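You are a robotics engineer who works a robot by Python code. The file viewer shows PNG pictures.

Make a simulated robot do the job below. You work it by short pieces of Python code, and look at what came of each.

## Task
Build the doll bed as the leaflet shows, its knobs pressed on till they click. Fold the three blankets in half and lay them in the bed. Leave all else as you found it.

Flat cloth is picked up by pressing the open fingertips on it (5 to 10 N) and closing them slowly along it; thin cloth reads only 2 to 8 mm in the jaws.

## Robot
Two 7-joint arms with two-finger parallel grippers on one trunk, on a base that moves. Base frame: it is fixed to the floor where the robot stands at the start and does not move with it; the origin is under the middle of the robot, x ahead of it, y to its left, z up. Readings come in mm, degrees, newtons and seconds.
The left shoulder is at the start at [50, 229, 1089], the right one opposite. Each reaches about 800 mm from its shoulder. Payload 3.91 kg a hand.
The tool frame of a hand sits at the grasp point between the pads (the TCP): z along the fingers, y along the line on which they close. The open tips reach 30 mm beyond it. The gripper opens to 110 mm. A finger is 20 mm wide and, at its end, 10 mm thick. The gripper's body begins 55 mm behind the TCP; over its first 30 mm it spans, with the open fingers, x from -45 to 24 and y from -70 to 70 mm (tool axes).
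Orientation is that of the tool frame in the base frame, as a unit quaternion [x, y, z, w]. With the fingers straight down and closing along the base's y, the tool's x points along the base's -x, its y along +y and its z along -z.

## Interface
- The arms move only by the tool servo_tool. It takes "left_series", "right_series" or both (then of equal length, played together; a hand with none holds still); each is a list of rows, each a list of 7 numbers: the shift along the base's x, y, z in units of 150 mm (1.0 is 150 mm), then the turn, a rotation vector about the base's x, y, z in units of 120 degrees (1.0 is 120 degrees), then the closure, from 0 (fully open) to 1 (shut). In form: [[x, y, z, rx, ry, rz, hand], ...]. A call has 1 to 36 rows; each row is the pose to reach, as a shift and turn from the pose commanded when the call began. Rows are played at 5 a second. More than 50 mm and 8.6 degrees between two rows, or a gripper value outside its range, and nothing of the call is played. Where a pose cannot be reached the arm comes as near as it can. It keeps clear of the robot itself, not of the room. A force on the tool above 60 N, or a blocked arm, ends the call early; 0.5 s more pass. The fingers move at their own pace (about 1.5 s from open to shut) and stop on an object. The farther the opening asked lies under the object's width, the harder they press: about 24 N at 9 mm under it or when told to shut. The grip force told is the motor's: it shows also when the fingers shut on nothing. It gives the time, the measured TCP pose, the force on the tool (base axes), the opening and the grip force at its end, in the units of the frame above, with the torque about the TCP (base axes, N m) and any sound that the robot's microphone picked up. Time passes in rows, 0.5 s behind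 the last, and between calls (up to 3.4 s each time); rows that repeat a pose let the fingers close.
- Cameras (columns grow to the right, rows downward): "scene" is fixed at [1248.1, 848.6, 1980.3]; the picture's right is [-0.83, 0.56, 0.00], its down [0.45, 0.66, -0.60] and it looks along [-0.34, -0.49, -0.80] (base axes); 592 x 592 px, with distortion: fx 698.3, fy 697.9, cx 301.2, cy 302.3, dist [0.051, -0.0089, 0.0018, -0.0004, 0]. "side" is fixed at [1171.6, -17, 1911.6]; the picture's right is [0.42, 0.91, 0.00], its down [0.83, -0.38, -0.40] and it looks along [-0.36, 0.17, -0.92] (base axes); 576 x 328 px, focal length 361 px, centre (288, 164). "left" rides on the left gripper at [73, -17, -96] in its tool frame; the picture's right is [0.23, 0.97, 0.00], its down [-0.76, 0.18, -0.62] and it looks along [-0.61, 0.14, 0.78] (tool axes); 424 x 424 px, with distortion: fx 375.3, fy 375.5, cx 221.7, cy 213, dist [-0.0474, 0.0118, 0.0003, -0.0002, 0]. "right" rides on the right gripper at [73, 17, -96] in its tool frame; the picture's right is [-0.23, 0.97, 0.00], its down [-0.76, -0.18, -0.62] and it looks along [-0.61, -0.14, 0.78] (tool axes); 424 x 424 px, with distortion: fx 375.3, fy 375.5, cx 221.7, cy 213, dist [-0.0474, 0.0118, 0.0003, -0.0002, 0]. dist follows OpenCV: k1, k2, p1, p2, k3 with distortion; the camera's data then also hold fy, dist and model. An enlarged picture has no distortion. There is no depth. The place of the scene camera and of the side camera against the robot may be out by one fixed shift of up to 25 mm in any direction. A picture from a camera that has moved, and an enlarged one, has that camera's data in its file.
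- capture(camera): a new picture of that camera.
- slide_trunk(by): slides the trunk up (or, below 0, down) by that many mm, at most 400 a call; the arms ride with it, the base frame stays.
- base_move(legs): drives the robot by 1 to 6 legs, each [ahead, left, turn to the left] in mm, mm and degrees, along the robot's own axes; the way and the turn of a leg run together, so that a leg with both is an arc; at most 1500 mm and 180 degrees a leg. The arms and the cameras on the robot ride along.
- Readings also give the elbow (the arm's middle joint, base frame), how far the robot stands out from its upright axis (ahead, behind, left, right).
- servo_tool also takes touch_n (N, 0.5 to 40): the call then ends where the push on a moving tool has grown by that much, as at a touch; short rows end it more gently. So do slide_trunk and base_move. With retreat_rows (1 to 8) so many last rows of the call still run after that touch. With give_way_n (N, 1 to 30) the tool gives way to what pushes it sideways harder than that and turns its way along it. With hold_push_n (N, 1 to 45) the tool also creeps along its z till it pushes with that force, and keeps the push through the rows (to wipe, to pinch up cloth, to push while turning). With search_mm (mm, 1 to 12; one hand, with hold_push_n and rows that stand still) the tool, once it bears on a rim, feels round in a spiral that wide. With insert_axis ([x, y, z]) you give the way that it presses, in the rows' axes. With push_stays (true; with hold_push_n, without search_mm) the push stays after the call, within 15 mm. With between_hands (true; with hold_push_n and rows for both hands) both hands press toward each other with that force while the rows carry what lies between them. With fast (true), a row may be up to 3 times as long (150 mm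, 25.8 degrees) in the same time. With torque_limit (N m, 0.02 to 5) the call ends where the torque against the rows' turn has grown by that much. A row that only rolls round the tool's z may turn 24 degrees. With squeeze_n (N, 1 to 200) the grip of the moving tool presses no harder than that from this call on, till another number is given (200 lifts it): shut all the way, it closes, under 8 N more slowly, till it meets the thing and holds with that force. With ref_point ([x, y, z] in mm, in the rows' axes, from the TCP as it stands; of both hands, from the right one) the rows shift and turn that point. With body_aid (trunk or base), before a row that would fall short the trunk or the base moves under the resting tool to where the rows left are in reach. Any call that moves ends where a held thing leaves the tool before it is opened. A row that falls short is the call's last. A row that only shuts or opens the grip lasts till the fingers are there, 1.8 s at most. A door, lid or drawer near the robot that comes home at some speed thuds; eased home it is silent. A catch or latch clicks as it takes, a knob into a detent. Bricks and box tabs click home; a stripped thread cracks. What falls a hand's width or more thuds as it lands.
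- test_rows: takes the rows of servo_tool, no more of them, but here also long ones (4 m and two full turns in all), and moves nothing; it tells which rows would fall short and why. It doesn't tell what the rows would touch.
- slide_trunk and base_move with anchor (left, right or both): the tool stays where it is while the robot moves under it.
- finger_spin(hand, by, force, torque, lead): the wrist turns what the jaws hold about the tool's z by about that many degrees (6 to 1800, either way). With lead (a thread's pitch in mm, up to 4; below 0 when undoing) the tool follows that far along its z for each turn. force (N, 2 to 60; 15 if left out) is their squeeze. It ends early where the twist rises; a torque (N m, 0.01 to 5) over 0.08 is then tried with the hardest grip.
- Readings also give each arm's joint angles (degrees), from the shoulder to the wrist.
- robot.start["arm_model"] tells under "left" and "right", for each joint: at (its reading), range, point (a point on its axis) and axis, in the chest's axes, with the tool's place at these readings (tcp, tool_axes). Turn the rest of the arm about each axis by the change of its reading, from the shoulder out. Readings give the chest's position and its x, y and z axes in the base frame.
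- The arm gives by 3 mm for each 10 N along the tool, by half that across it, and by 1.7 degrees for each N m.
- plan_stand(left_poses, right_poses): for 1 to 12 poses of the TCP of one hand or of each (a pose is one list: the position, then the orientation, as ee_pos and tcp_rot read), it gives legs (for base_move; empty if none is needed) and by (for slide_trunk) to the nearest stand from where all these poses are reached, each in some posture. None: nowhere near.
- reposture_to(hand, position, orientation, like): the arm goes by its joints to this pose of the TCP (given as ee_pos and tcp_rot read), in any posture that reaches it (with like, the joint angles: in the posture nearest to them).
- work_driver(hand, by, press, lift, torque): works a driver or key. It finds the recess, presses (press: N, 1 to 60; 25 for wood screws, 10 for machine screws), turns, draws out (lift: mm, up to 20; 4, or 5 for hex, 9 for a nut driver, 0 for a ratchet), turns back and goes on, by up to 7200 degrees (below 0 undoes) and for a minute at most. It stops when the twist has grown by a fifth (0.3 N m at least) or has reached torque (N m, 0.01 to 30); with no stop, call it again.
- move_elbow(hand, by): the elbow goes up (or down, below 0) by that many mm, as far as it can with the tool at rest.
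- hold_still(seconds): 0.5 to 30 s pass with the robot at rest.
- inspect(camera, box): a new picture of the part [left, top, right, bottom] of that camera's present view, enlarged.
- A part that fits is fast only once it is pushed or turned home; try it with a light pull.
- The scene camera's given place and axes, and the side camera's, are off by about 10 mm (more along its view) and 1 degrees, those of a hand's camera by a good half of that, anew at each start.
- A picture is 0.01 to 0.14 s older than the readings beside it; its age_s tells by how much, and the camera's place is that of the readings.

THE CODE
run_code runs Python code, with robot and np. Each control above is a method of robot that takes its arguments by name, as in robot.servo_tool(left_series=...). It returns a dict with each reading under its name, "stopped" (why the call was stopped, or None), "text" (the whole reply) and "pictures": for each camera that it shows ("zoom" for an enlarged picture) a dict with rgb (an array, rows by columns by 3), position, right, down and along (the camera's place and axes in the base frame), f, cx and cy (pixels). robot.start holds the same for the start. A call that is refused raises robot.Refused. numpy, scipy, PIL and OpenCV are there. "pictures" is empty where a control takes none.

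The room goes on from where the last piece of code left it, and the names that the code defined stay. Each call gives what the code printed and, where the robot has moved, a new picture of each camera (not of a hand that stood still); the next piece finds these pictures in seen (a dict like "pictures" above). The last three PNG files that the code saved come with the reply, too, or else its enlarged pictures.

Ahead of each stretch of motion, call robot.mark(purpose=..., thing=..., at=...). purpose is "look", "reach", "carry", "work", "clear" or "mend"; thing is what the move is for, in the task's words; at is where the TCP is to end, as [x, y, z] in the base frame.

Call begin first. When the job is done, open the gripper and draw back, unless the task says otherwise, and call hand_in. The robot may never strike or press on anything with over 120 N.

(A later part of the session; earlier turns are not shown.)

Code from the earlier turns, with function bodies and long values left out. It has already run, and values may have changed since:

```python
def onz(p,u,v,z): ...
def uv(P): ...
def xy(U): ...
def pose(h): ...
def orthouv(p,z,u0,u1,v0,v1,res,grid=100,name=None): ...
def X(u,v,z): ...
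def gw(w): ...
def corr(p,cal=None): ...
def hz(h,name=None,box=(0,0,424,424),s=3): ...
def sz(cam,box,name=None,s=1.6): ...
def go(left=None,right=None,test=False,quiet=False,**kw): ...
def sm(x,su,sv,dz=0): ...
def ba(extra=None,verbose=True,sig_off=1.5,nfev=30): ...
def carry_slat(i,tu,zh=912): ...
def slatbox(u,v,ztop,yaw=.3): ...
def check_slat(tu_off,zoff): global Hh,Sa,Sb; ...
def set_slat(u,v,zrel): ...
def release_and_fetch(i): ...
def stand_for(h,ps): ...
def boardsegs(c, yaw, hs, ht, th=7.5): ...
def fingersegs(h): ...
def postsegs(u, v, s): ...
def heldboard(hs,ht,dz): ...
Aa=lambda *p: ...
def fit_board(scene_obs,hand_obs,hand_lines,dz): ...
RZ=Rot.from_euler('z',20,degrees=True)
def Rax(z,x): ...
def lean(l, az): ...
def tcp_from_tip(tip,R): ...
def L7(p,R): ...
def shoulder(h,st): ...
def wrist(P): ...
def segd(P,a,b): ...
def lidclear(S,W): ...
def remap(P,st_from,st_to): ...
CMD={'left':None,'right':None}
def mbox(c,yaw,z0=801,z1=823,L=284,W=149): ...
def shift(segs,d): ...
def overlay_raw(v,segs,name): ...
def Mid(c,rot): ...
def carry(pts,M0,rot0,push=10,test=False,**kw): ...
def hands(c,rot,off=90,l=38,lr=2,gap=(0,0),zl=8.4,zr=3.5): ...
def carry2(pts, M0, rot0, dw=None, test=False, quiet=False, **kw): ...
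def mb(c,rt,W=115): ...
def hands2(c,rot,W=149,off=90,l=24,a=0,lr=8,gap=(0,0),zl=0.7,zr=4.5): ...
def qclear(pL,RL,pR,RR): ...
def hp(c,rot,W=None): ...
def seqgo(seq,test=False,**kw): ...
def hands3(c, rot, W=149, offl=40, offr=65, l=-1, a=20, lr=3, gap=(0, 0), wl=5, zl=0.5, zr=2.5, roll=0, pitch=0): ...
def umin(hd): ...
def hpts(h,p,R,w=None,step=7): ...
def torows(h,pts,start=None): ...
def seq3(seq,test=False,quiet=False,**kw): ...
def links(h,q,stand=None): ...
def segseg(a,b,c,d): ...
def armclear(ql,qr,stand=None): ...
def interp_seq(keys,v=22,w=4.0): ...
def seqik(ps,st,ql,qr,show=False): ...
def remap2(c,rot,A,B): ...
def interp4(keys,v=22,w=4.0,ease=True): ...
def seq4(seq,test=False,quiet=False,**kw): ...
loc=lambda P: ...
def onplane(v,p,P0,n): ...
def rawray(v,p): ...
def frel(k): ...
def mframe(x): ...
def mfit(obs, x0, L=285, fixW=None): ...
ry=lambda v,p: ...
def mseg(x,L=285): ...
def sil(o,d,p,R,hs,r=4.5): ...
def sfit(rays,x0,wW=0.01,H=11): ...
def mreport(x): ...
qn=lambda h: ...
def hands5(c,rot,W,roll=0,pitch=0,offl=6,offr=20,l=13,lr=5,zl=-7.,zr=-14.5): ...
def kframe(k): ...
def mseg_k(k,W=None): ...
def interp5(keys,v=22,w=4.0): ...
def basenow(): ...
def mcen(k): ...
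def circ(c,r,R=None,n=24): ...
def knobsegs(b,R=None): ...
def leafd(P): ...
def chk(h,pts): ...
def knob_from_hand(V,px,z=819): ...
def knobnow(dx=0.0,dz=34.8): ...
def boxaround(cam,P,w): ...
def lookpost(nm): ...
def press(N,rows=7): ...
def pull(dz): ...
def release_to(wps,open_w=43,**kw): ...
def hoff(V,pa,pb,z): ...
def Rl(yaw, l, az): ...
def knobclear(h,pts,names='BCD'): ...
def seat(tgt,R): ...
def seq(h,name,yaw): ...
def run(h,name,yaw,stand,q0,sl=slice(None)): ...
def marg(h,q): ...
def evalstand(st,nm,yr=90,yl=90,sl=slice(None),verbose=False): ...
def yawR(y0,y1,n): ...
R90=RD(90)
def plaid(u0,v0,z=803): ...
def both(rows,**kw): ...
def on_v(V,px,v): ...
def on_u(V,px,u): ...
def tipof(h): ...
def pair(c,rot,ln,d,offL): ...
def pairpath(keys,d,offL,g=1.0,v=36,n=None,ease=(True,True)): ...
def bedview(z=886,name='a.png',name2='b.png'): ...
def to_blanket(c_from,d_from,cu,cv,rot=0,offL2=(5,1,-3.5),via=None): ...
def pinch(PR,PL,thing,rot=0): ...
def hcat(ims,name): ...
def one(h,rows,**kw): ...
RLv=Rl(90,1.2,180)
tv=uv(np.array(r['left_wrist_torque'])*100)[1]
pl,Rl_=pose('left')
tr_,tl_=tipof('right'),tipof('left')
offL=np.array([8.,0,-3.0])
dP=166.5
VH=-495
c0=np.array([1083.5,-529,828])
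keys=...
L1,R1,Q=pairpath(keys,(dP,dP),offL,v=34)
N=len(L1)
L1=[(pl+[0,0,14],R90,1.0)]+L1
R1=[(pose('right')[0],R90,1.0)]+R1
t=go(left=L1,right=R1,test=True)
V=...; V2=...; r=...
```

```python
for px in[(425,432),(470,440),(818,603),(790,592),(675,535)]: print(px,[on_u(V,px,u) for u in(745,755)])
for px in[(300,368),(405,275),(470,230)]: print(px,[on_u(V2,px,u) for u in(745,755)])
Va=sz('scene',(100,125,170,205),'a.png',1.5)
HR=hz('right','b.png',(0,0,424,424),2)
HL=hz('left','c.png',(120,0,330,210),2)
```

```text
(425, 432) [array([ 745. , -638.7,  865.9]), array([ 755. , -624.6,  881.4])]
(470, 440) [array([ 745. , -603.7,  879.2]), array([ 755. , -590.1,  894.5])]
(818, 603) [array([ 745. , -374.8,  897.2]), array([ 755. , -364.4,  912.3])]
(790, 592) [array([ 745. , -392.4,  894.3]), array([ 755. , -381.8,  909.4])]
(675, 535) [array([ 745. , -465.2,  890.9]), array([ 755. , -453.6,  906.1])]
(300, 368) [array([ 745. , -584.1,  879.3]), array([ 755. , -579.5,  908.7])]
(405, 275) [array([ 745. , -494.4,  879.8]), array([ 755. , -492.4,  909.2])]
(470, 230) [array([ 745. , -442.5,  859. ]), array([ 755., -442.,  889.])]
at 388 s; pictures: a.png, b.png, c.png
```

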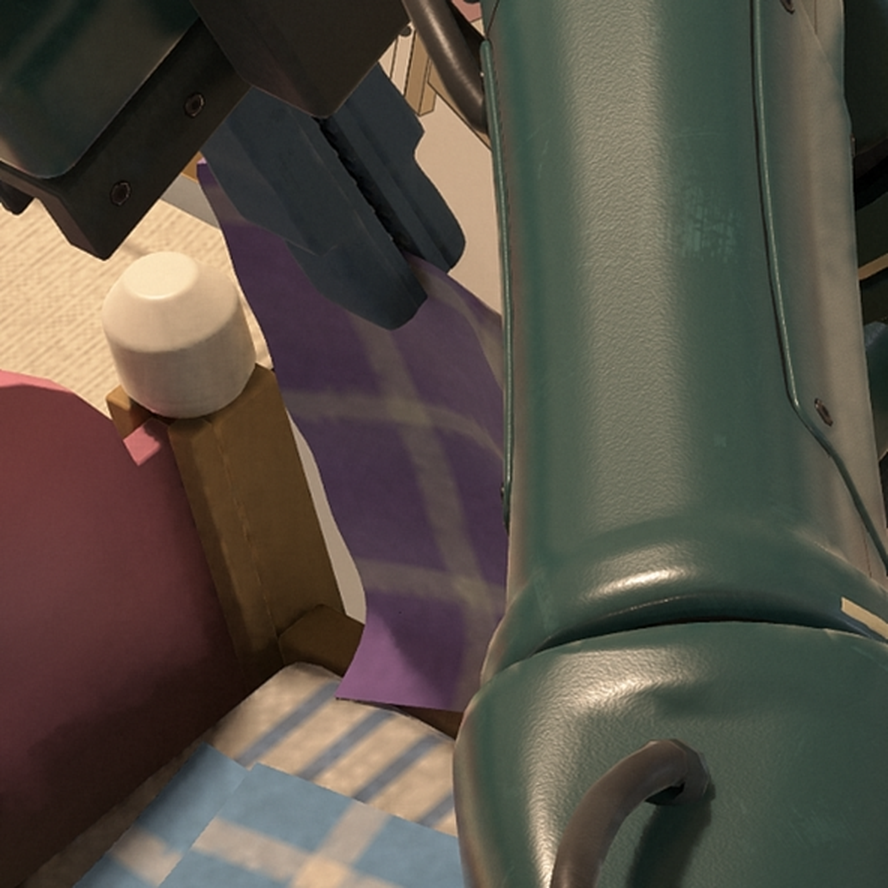

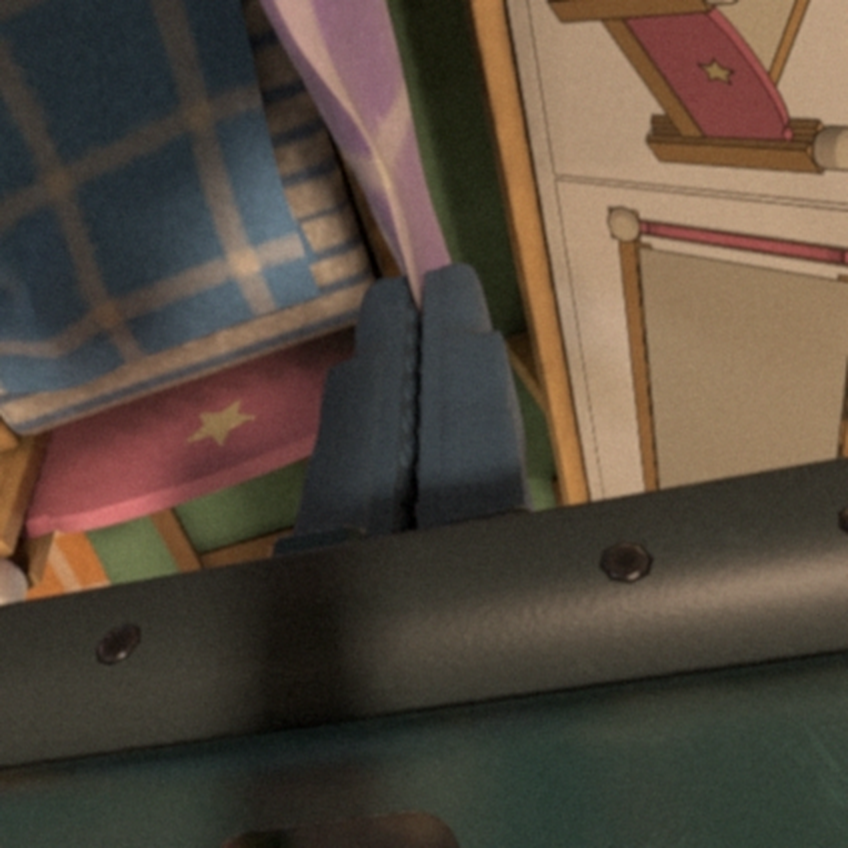

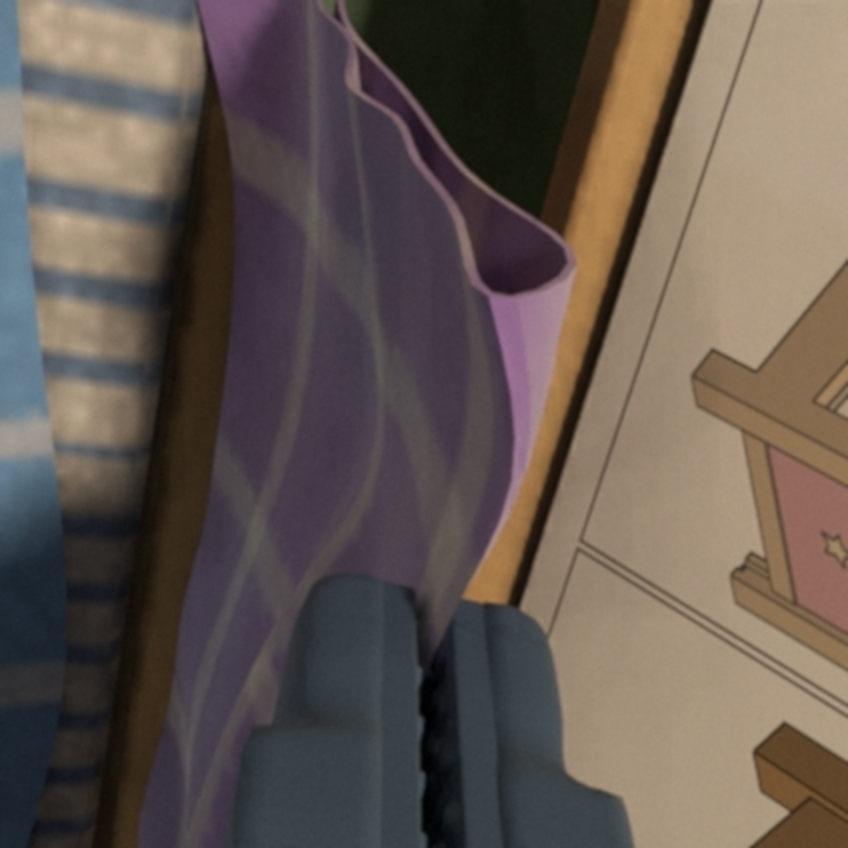

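```python
def tips(h,v,lst,off=(0,0,0),g=1.0):
    o=[]
    for u,z,ln in lst:
        R_=Rl(90,ln,0);o.append((X(u+off[0],v+off[1],z+off[2])-R_.apply([0,0,30]),R_,g))
    return o
vR,vL=-411.7,-578.0;oL=(4,0,-3)
Lk=[(756,1016,15),(763,1021,15),(771,1019,15),(778,1011,15),(783,1002,16),(784,993,16),(782,984,17),(781,977,17)]
Rk_=[(755,1013,15),(760,1015,15),(765,1012,15),(770,1006,15),(776,999,16),(782,992,16),(789,985,17),(795,979,17)]
for h in('left','right'): CMD[h]=None
robot.mark(purpose='carry',thing='purple blanket',at=[float(x) for x in X(894,vR,935)])
r=go(left=tips('left',vL,Lk,oL),right=tips('right',vR,Rk_))
V=sz('scene',(60,130,250,290),'a.png',1.8)
HL3=hz('left','b.png',(0,0,424,424),2)
V2=sz('side',(100,180,320,328),'c.png',1.8)
```

```text
t=390.2 stopped=None
 left uv[ 793.  -578.3 1001.9] zax[-0.286, -0.004, -0.958] yax[-0.958, 0.004, 0.286] F[-0.2 -0.2 -0.4] T[0.0, -0.02, 0.02] w1.9 gf23.8 q[ 85  18 -89  56  78 -72 -60] elb[1119.7 -704.2 1202. ]
 right uv[ 804.1 -411.9 1008.1] zax[-0.292, 0.006, -0.957] yax[-0.957, -0.001, 0.292] F[ 0.7 -0.2  0.1] T[0.03, 0.08, 0.01] w1.9 gf24.6 q[  84    6  -87   57 -111   81  -29] elb[1027.1 -163.2 1198.1]
 base uv[1415.  -345.7] hd -171.3 chest z 1229
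 left joints allow a turn about the tool's z of: [110.0, -230.0] | right joints allow a turn about the tool's z of: [210.0, -140.0] | stops so far: 1
at 391 s; pictures: scene, right, left, side, a.png, b.png, c.png
```

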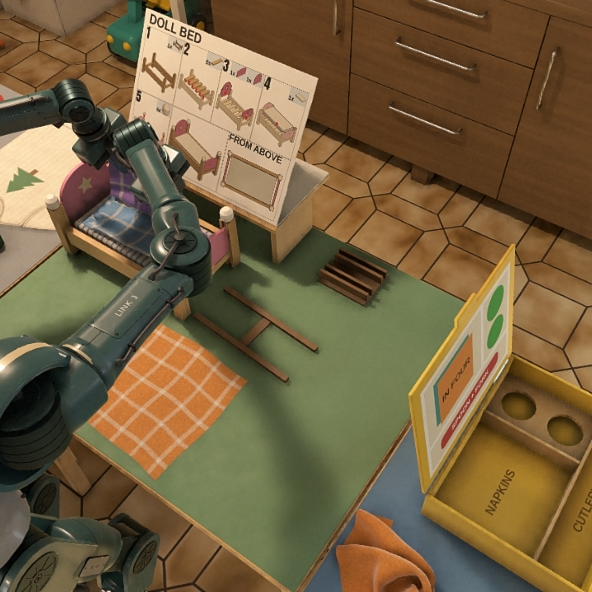

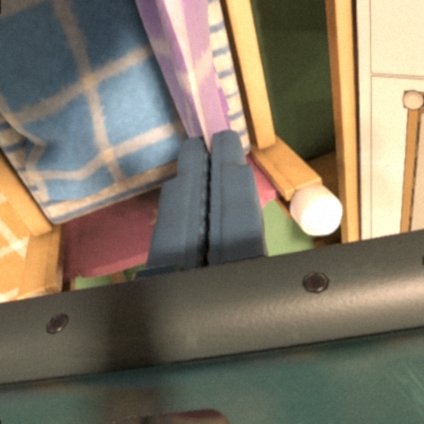

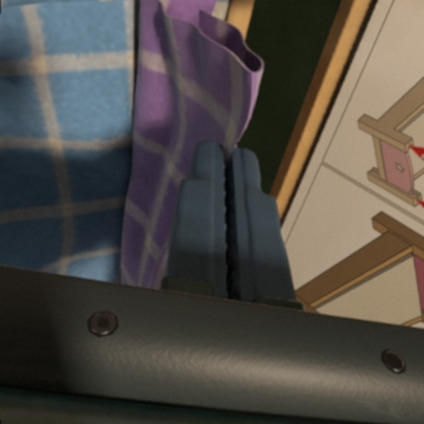

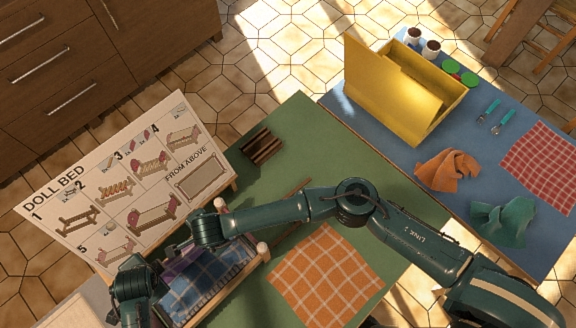

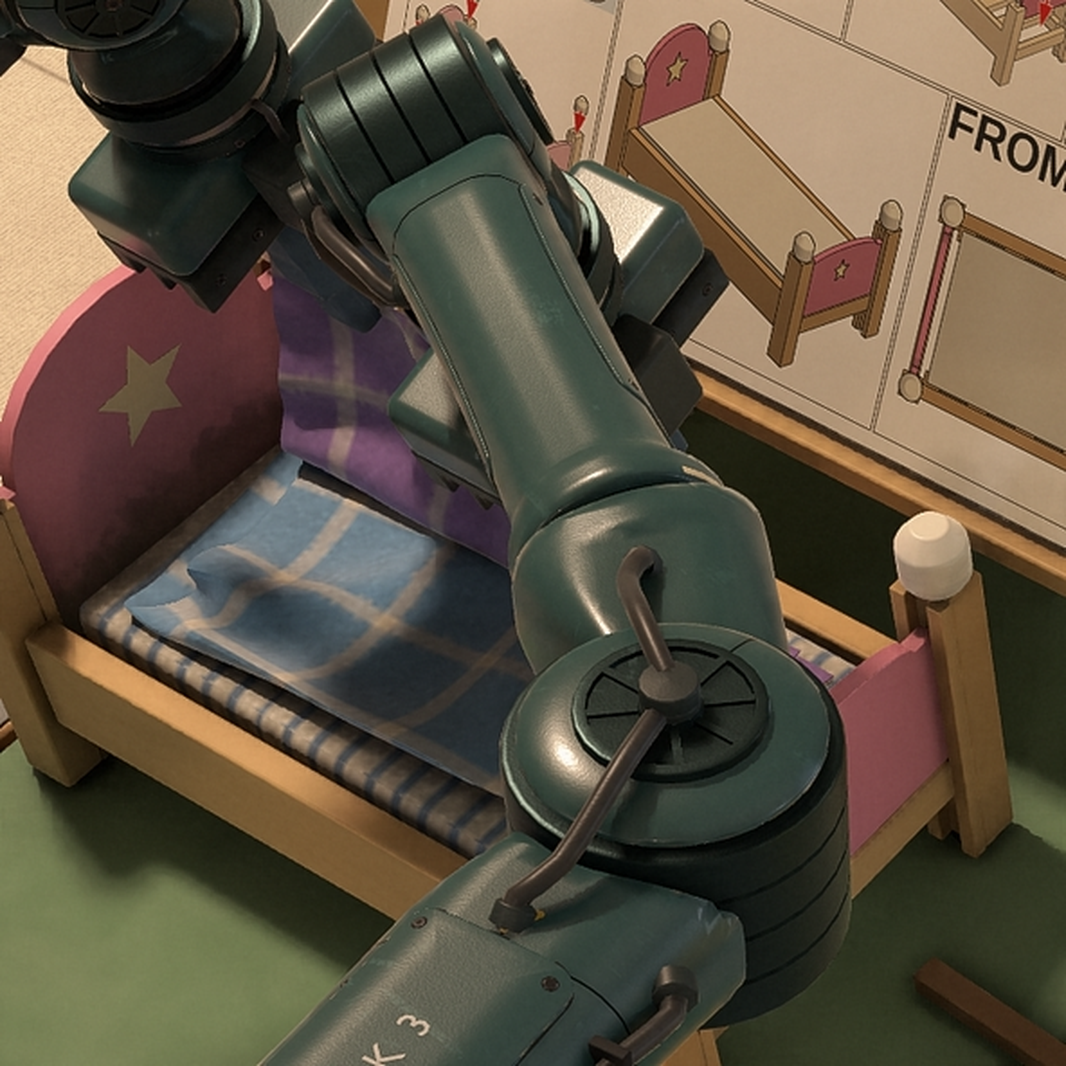

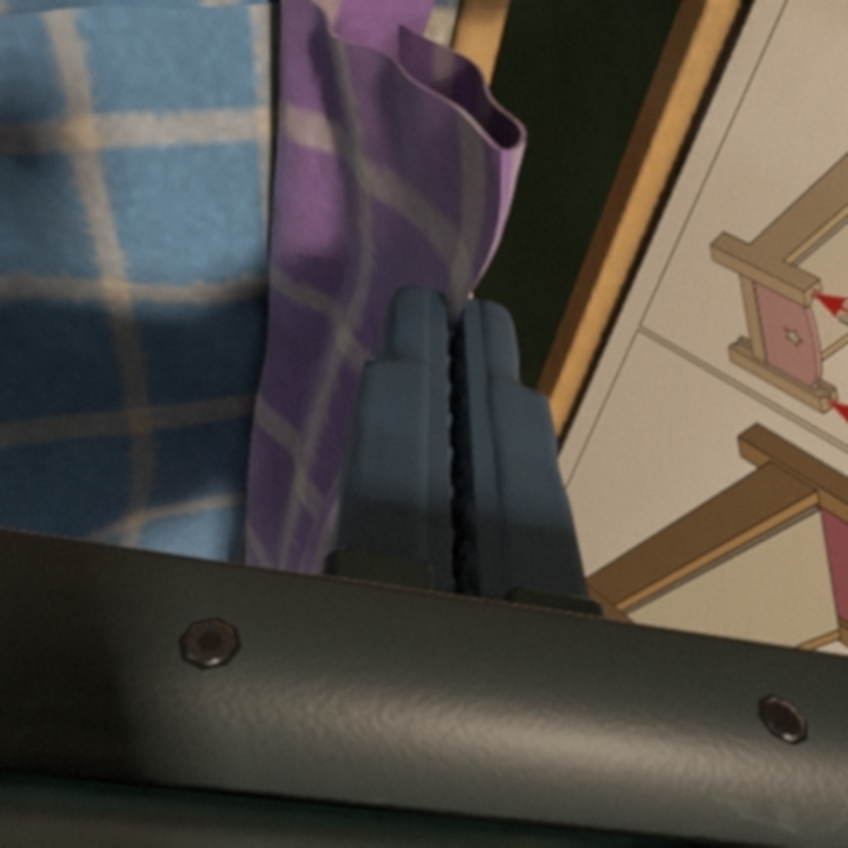

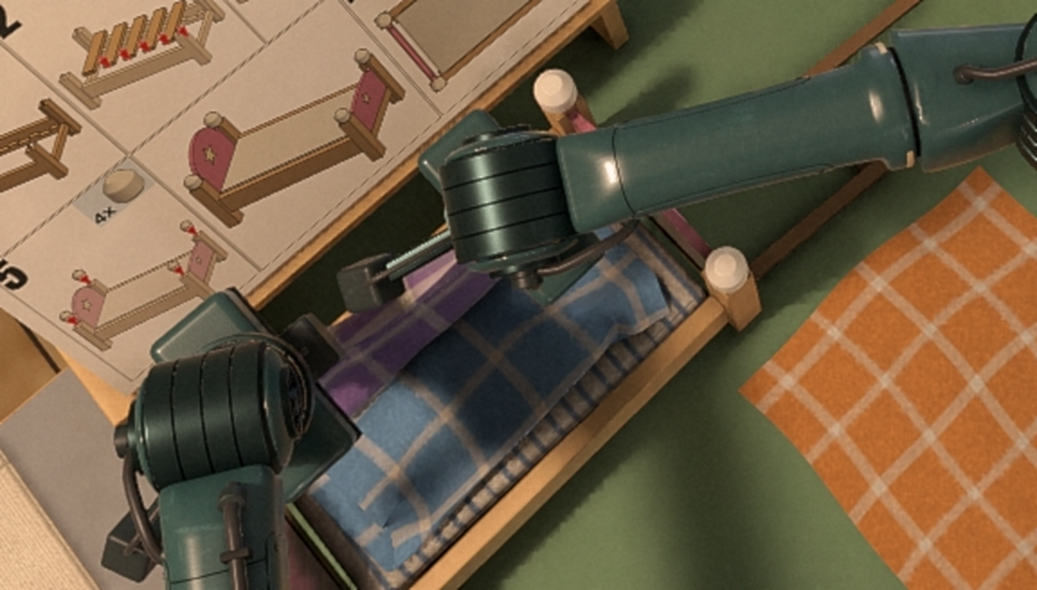

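```python
print(uv(onz(corr(HL3),430,20,882)),uv(onz(corr(HL3),282,20,890)))
for z in(884,895,905,915): print(z,uv(onz(corr(HL3),400,25,z)))
print(on_v(HL3,(520,140),-622))
HL4=hz('left','a.png',(130,0,290,110),2.5)
```

```text
[ 769.9 -614.3  882. ] [ 808.8 -609.4  890. ]
884 [ 778.2 -612.1  884. ]
895 [ 781.4 -614.1  895. ]
905 [ 784.2 -615.9  905. ]
915 [ 787.1 -617.8  915. ]
[ 791.8 -622.   997.4]
at 391 s; pictures: a.png
```

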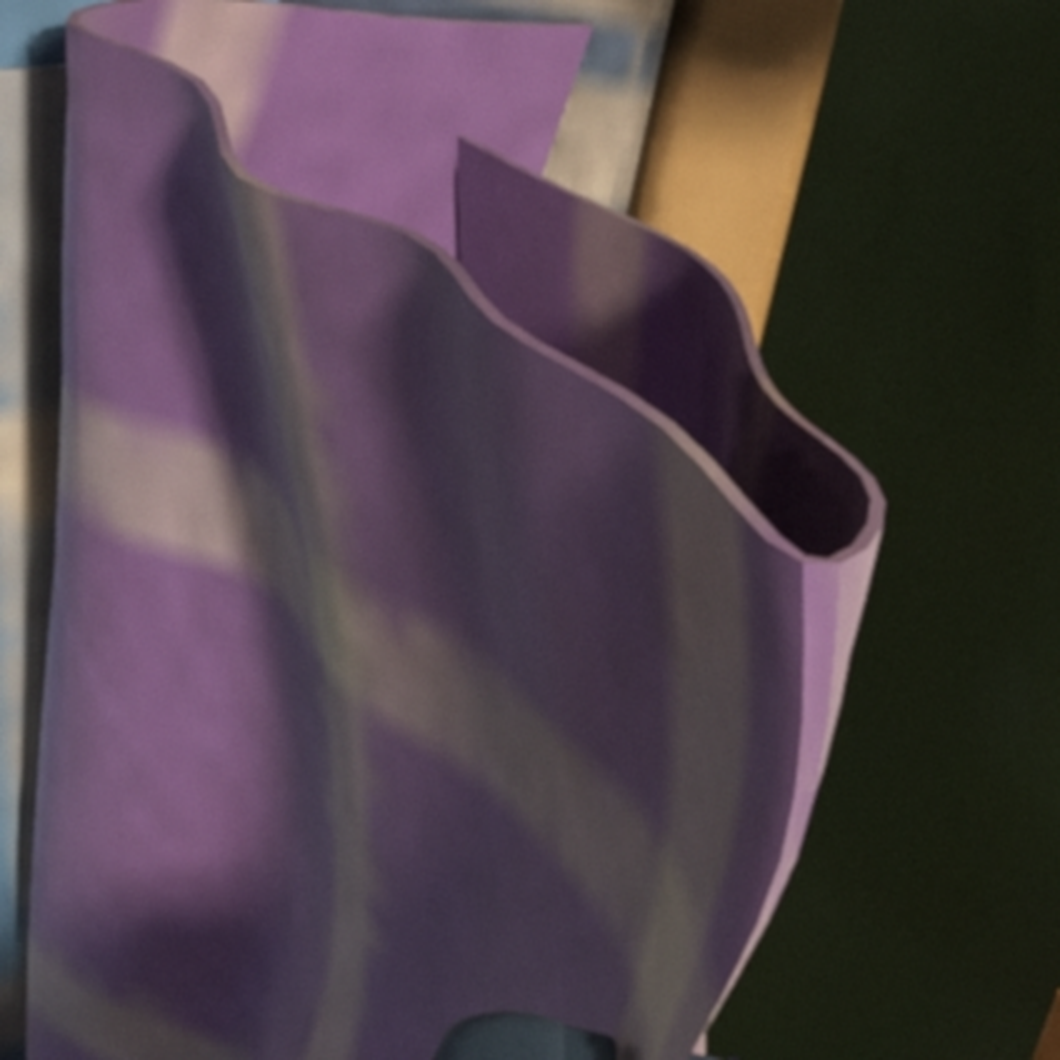

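```python
Lk=[(779,968,18),(783,960,20),(794,950,23),(808,940,27),(823,931,31),(838,922,35),(851,915,38.5),(857,912,40)]
Rk_=[(801,974,18),(808,967,20),(818,958,23),(830,947,27),(844,936,31),(858,925,35),(869,916,38.5),(875,912,40)]
robot.mark(purpose='carry',thing='purple blanket',at=[float(x) for x in X(894,vR,935)])
Lp=tips('left',vL+1.2,Lk,oL);Rp=tips('right',vR-.3,Rk_)
print(knobclear('left',Lp,'ABCD'),knobclear('right',Rp,'ABCD'))
r=go(left=Lp,right=Rp)
A,B=bedview(888)
HL3=hz('left','c.png',(0,0,424,424),2)
```

```text
27.1 20.0
t=392.6 stopped=None
 left uv[ 880.9 -576.3  932.5] zax[-0.649, 0.004, -0.761] yax[-0.761, -0.002, 0.649] F[ 0.1 -0.  -0.9] T[-0.06, 0.09, 0.05] w1.9 gf24.2 q[ 75  39 -98  99  36 -55 -19] elb[1190.6 -798.7 1159.2]
 right uv[ 894.  -413.1  934.9] zax[-0.643, -0.002, -0.766] yax[-0.766, 0.003, 0.643] F[ 0.5  0.  -0.1] T[-0.01, 0.07, 0.03] w1.9 gf23.3 q[  77   14 -101   93 -144   80    9] elb[1032.9 -121.6 1151.9]
 base uv[1415.  -345.7] hd -171.3 chest z 1225
 left joints allow a turn about the tool's z of: [190.0, -260.0] | right joints allow a turn about the tool's z of: [180.0, -210.0] | stops so far: 1
at 393 s; pictures: scene, right, left, side, a.png, b.png, c.png
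```

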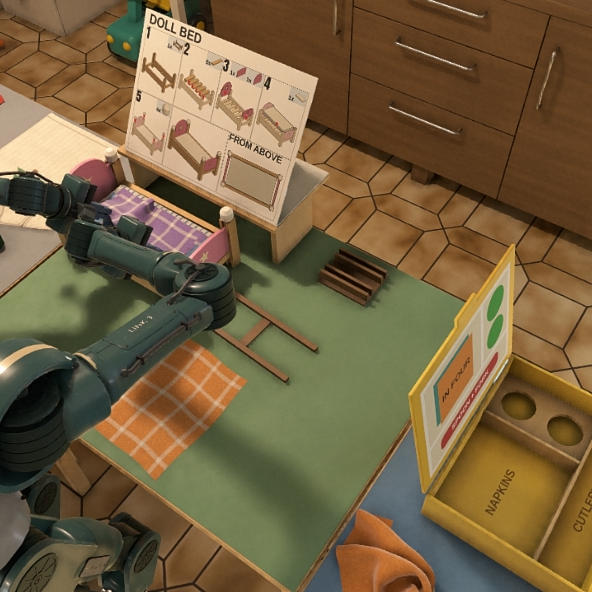

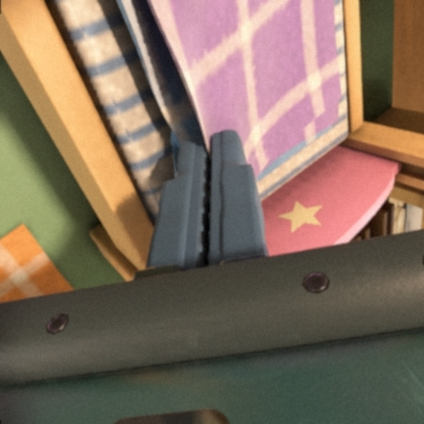

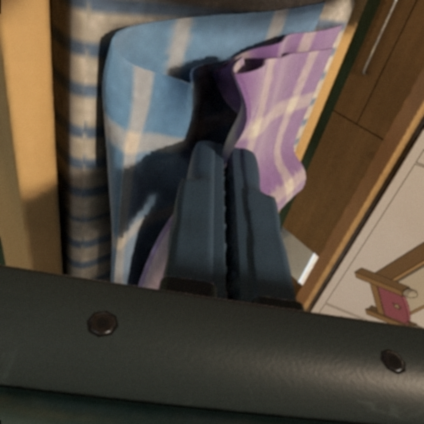

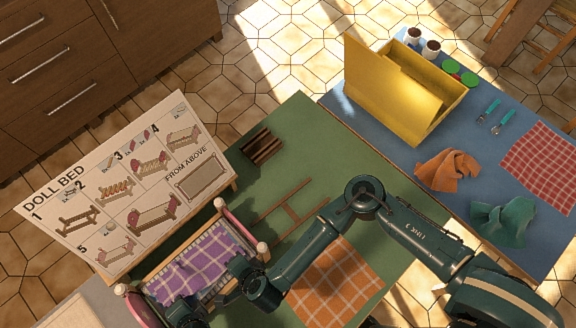

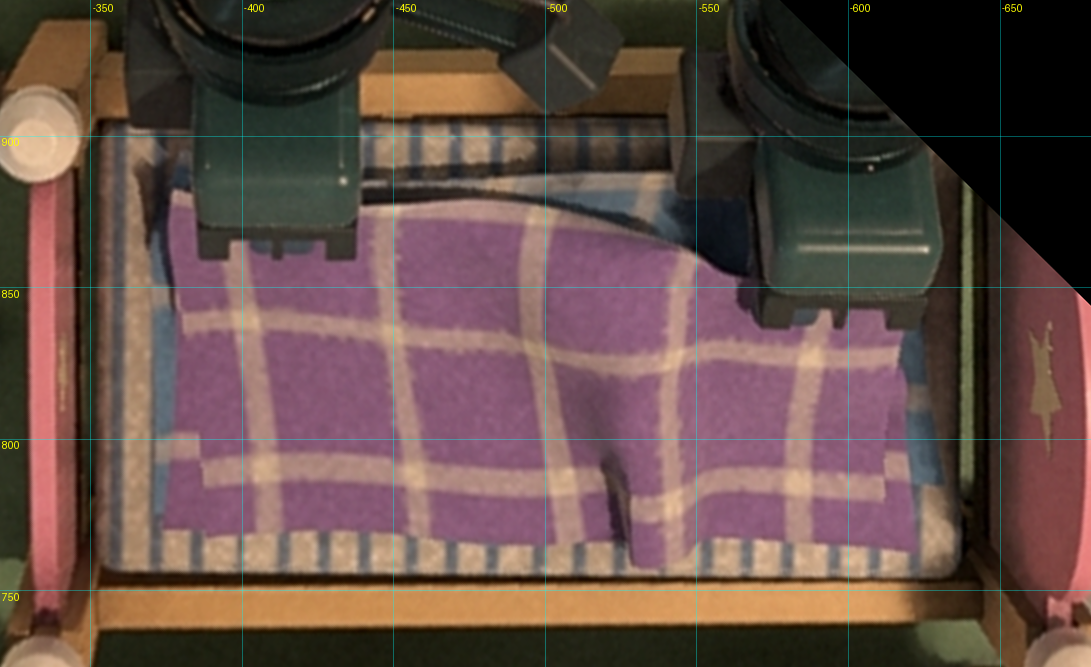

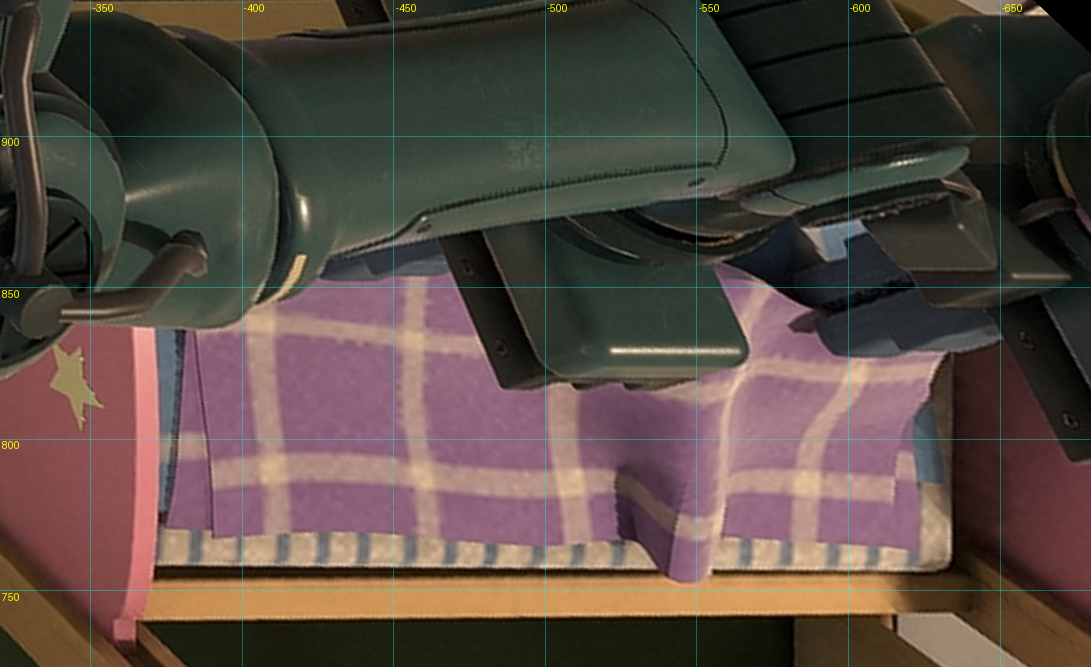

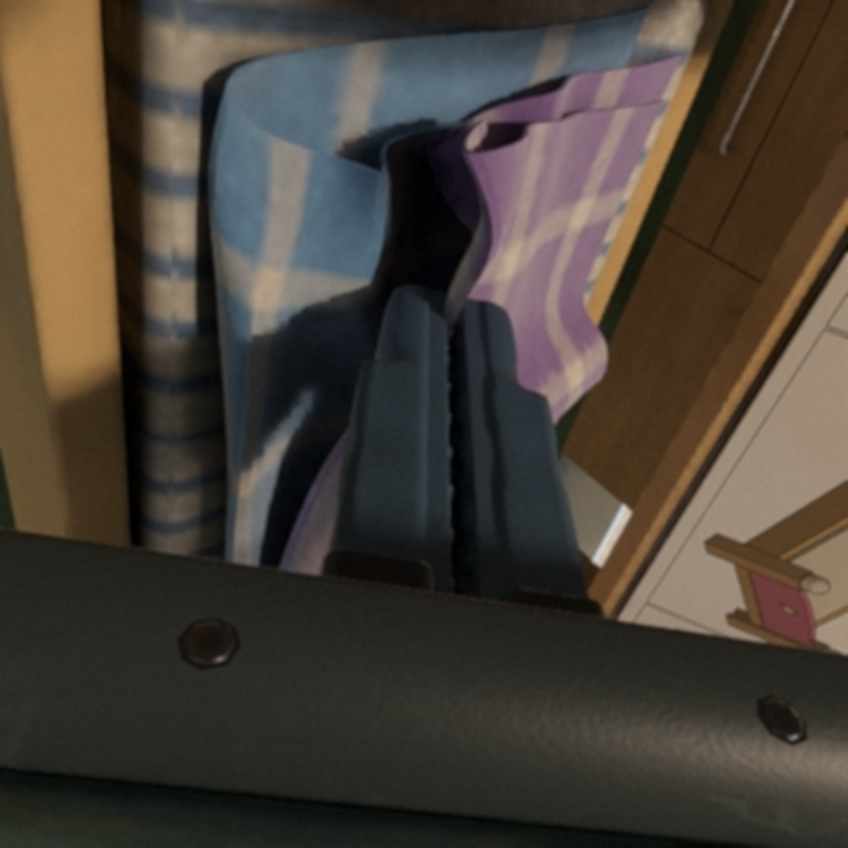

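```python
Lp=tips('left',vL,[(862,912,40),(867,911,40),(870,911,40)],oL);Rp=tips('right',vR,[(876,912,40),(877,911,40),(878,911,40)])
r=go(left=Lp,right=Rp)
A,B=bedview(888)
```

```text
t=393.6 stopped=None
 left uv[ 893.4 -578.   930.6] zax[-0.639, 0.001, -0.769] yax[-0.769, 0.001, 0.639] F[ 0.  -0.5 -0.7] T[-0.02, 0.09, 0.02] w1.9 gf23.4 q[ 75  41 -98 102  36 -56 -18] elb[1196.2 -803.5 1157.8]
 right uv[ 896.9 -411.   934.6] zax[-0.642, -0.001, -0.767] yax[-0.767, 0.003, 0.642] F[ 0.8 -0.6 -0.3] T[0.02, 0.11, -0.02] w1.9 gf23.7 q[  77   14 -101   94 -144   81    9] elb[1032.5 -119.2 1152. ]
 base uv[1415.  -345.7] hd -171.3 chest z 1225
 left joints allow a turn about the tool's z of: [190.0, -260.0] | right joints allow a turn about the tool's z of: [180.0, -210.0] | stops so far: 1
at 394 s; pictures: scene, right, left, side, a.png, b.png
```

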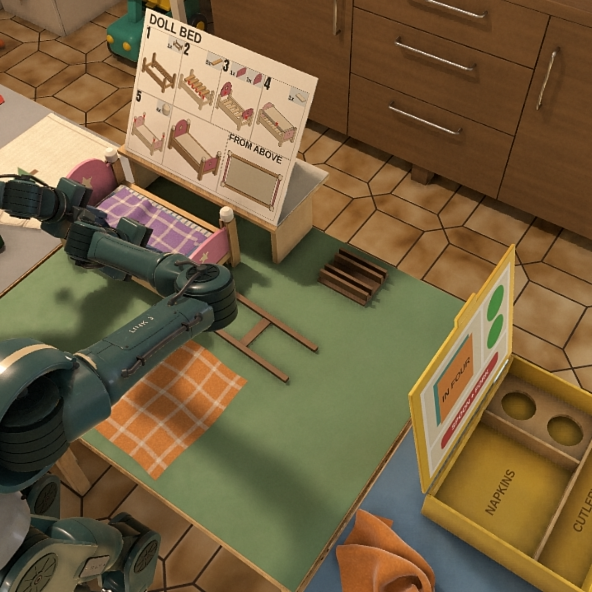

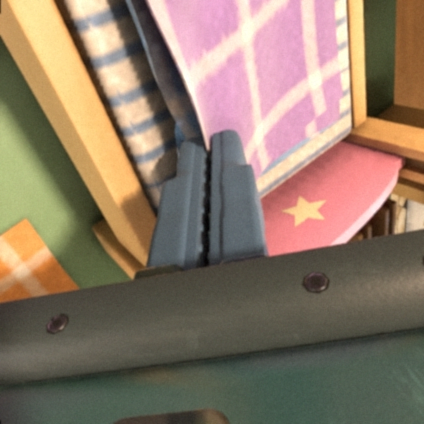

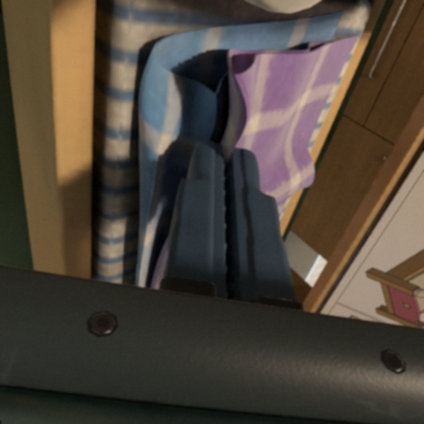

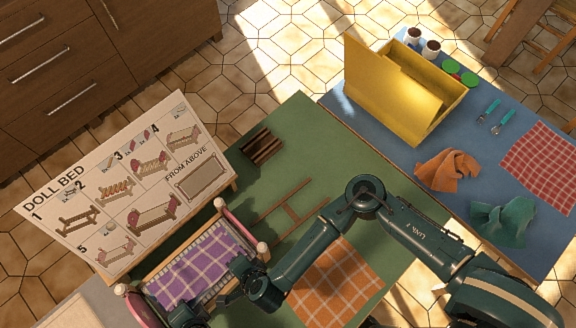

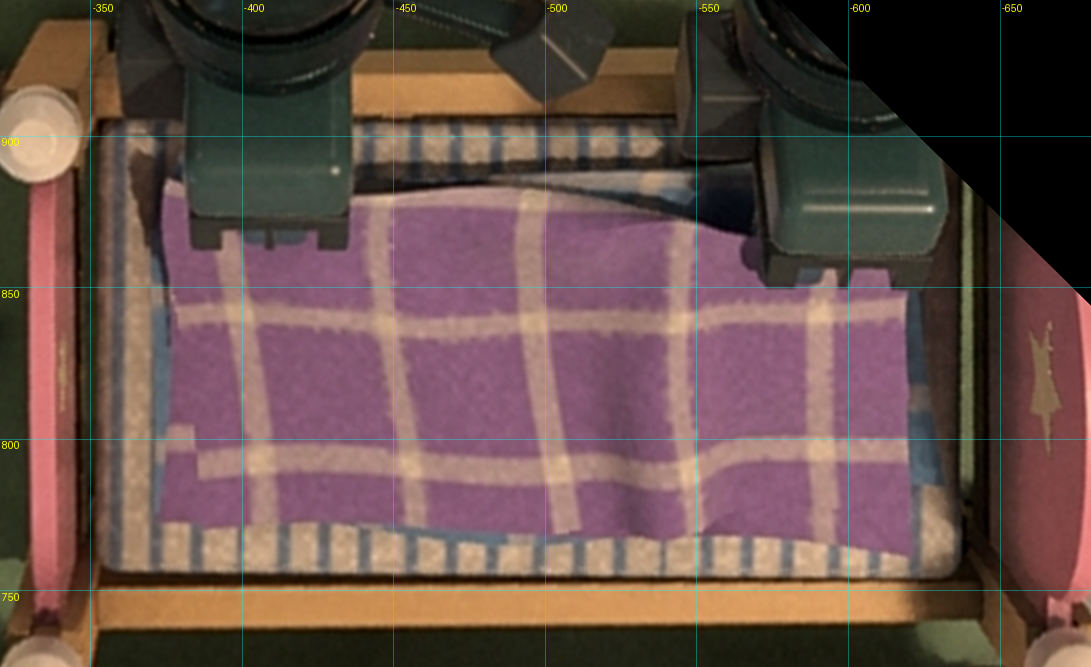

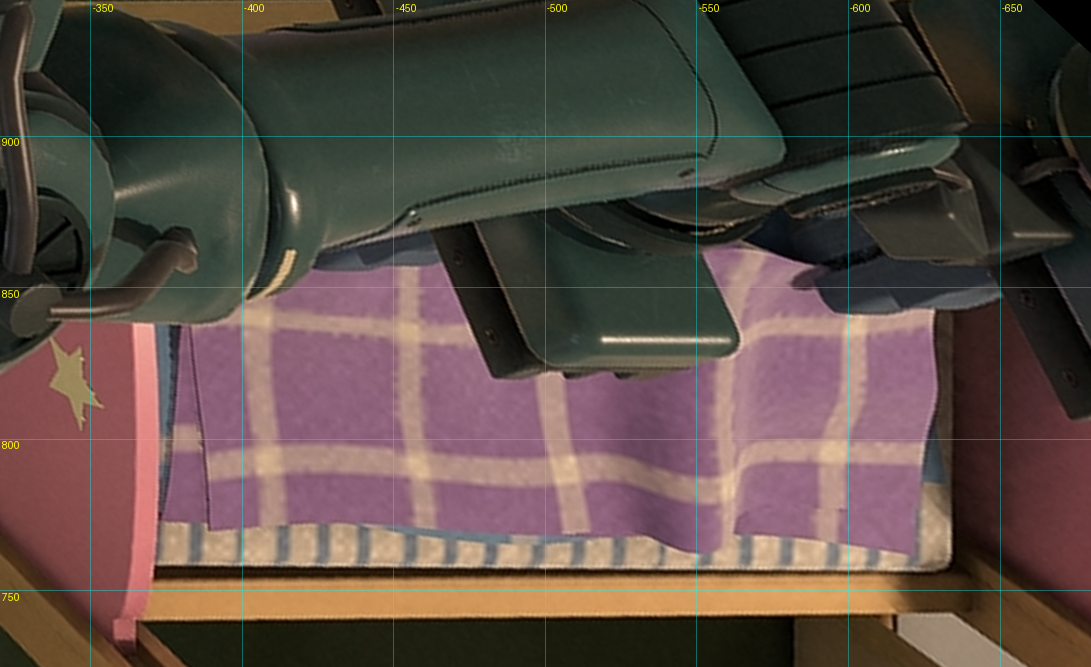

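```python
robot.mark(purpose='clear',thing='purple blanket',at=[float(x) for x in X(930,vR,973)])
r=both([[0,0,0,0,0,0,gw(17)]])
offL=np.array([-4.,0,-3.0]);W0=52
L3,R3,Q=to_blanket((878,-494.7,911),167,1083.5,-254,rot=-2.2,offL2=(5,-1,-3.5),via=[(985,-487,962,0,23),(1050,-385,935,-1,9),(1079,-280,875,-2.2,2)])
print(np.round(Q));print(knobclear('left',L3,'ABCD'),knobclear('right',R3,'ABCD'))
t=go(left=L3,right=R3,test=True)
if 'every row' in t['text']:
    robot.mark(purpose='reach',thing='orange blanket',at=[float(x) for x in X(1087,-164,832)])
    r=go(left=L3,right=R3)
    A,B=bedview(890,name2='x.png')
    HR=hz('right',None,(0,0,424,424),2);HL=hz('left',None,(0,0,424,424),2)
    a=orthouv(corr(HR),802.5,960,1220,-240,-100,0.3,grid=25);c=orthouv(corr(HL),799,960,1220,-400,-240,0.3,grid=25);hcat([a,c],'b.png')
    V=sz('scene',(50,170,240,300),'c.png',1.8)
    orthouv(corr(A),890,725,945,-680,-320,0.33,grid=50,name='a.png')
```

```text
t=394.4 stopped=None
 left uv[ 892.5 -578.6  930.5] zax[-0.639, 0.001, -0.769] yax[-0.769, 0.001, 0.639] F[ 0.1 -0.5 -0.6] T[-0.03, 0.11, 0.02] w16.8 gf0.0 q[ 75  41 -98 101  36 -56 -19] elb[1196.1 -803.6 1158.9]
 right uv[ 896.9 -411.1  934.4] zax[-0.642, -0.001, -0.767] yax[-0.767, 0.003, 0.642] F[ 0.9 -0.4 -0.2] T[0.01, 0.13, -0.01] w17.0 gf0.1 q[  77   14 -101   94 -144   81    9] elb[1032.5 -119.2 1152. ]
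 base uv[1415.  -345.7] hd -171.3 chest z 1225
 left joints allow a turn about the tool's z of: [190.0, -260.0] | right joints allow a turn about the tool's z of: [180.0, -210.0] | stops so far: 1
[[ 885. -495.  924.    0.   40.]
 [ 906. -495.  948.    0.   40.]
 [ 938. -493.  957.    0.   36.]
 [ 967. -490.  961.    0.   28.]
 [ 997. -481.  961.   -0.   20.]
 [1017. -457.  956.   -0.   16.]
 [1032. -429.  949.   -1.   13.]
 [1044. -400.  940.   -1.   10.]
 [1055. -371.  930.   -1.    8.]
 [1064. -343.  917.   -2.    6.]
 [1071. -315.  902.   -2.    4.]
 [1077. -289.  884.   -2.    3.]
 [1081. -268.  859.   -2.    1.]
 [1083. -258.  839.   -2.    0.]
 [1084. -254.  830.   -2.    0.]]
48.0 31.3
15 every row is in reach
t=398.0 stopped=None
 left uv[1086.  -344.6  857. ] zax[-0.003, 0.001, -1.0] yax[-0.999, 0.038, 0.003] F[-0.4 -0.6  0.1] T[0.09, -0.06, 0.02] w52.3 gf0.1 q[  69    6 -102   97   67  -79   -5] elb[1120.  -636.4 1112.1]
 right uv[1087.4 -163.4  859.1] zax[-0.006, -0.002, -1.0] yax[-0.999, 0.038, 0.006] F[ 0.4 -0.5  0.3] T[0.06, 0.07, 0.0] w52.3 gf0.0 q[  60   63  -96  128 -122   73   -9] elb[1158.7  113.7 1144. ]
 base uv[1415.  -345.7] hd -171.3 chest z 1225
 left joints allow a turn about the tool's z of: [170.0, -210.0] | right joints allow a turn about the tool's z of: [190.0, -170.0] | stops so far: 1
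at 398 s; pictures: scene, right, left, side, b.png, c.png, a.png
```

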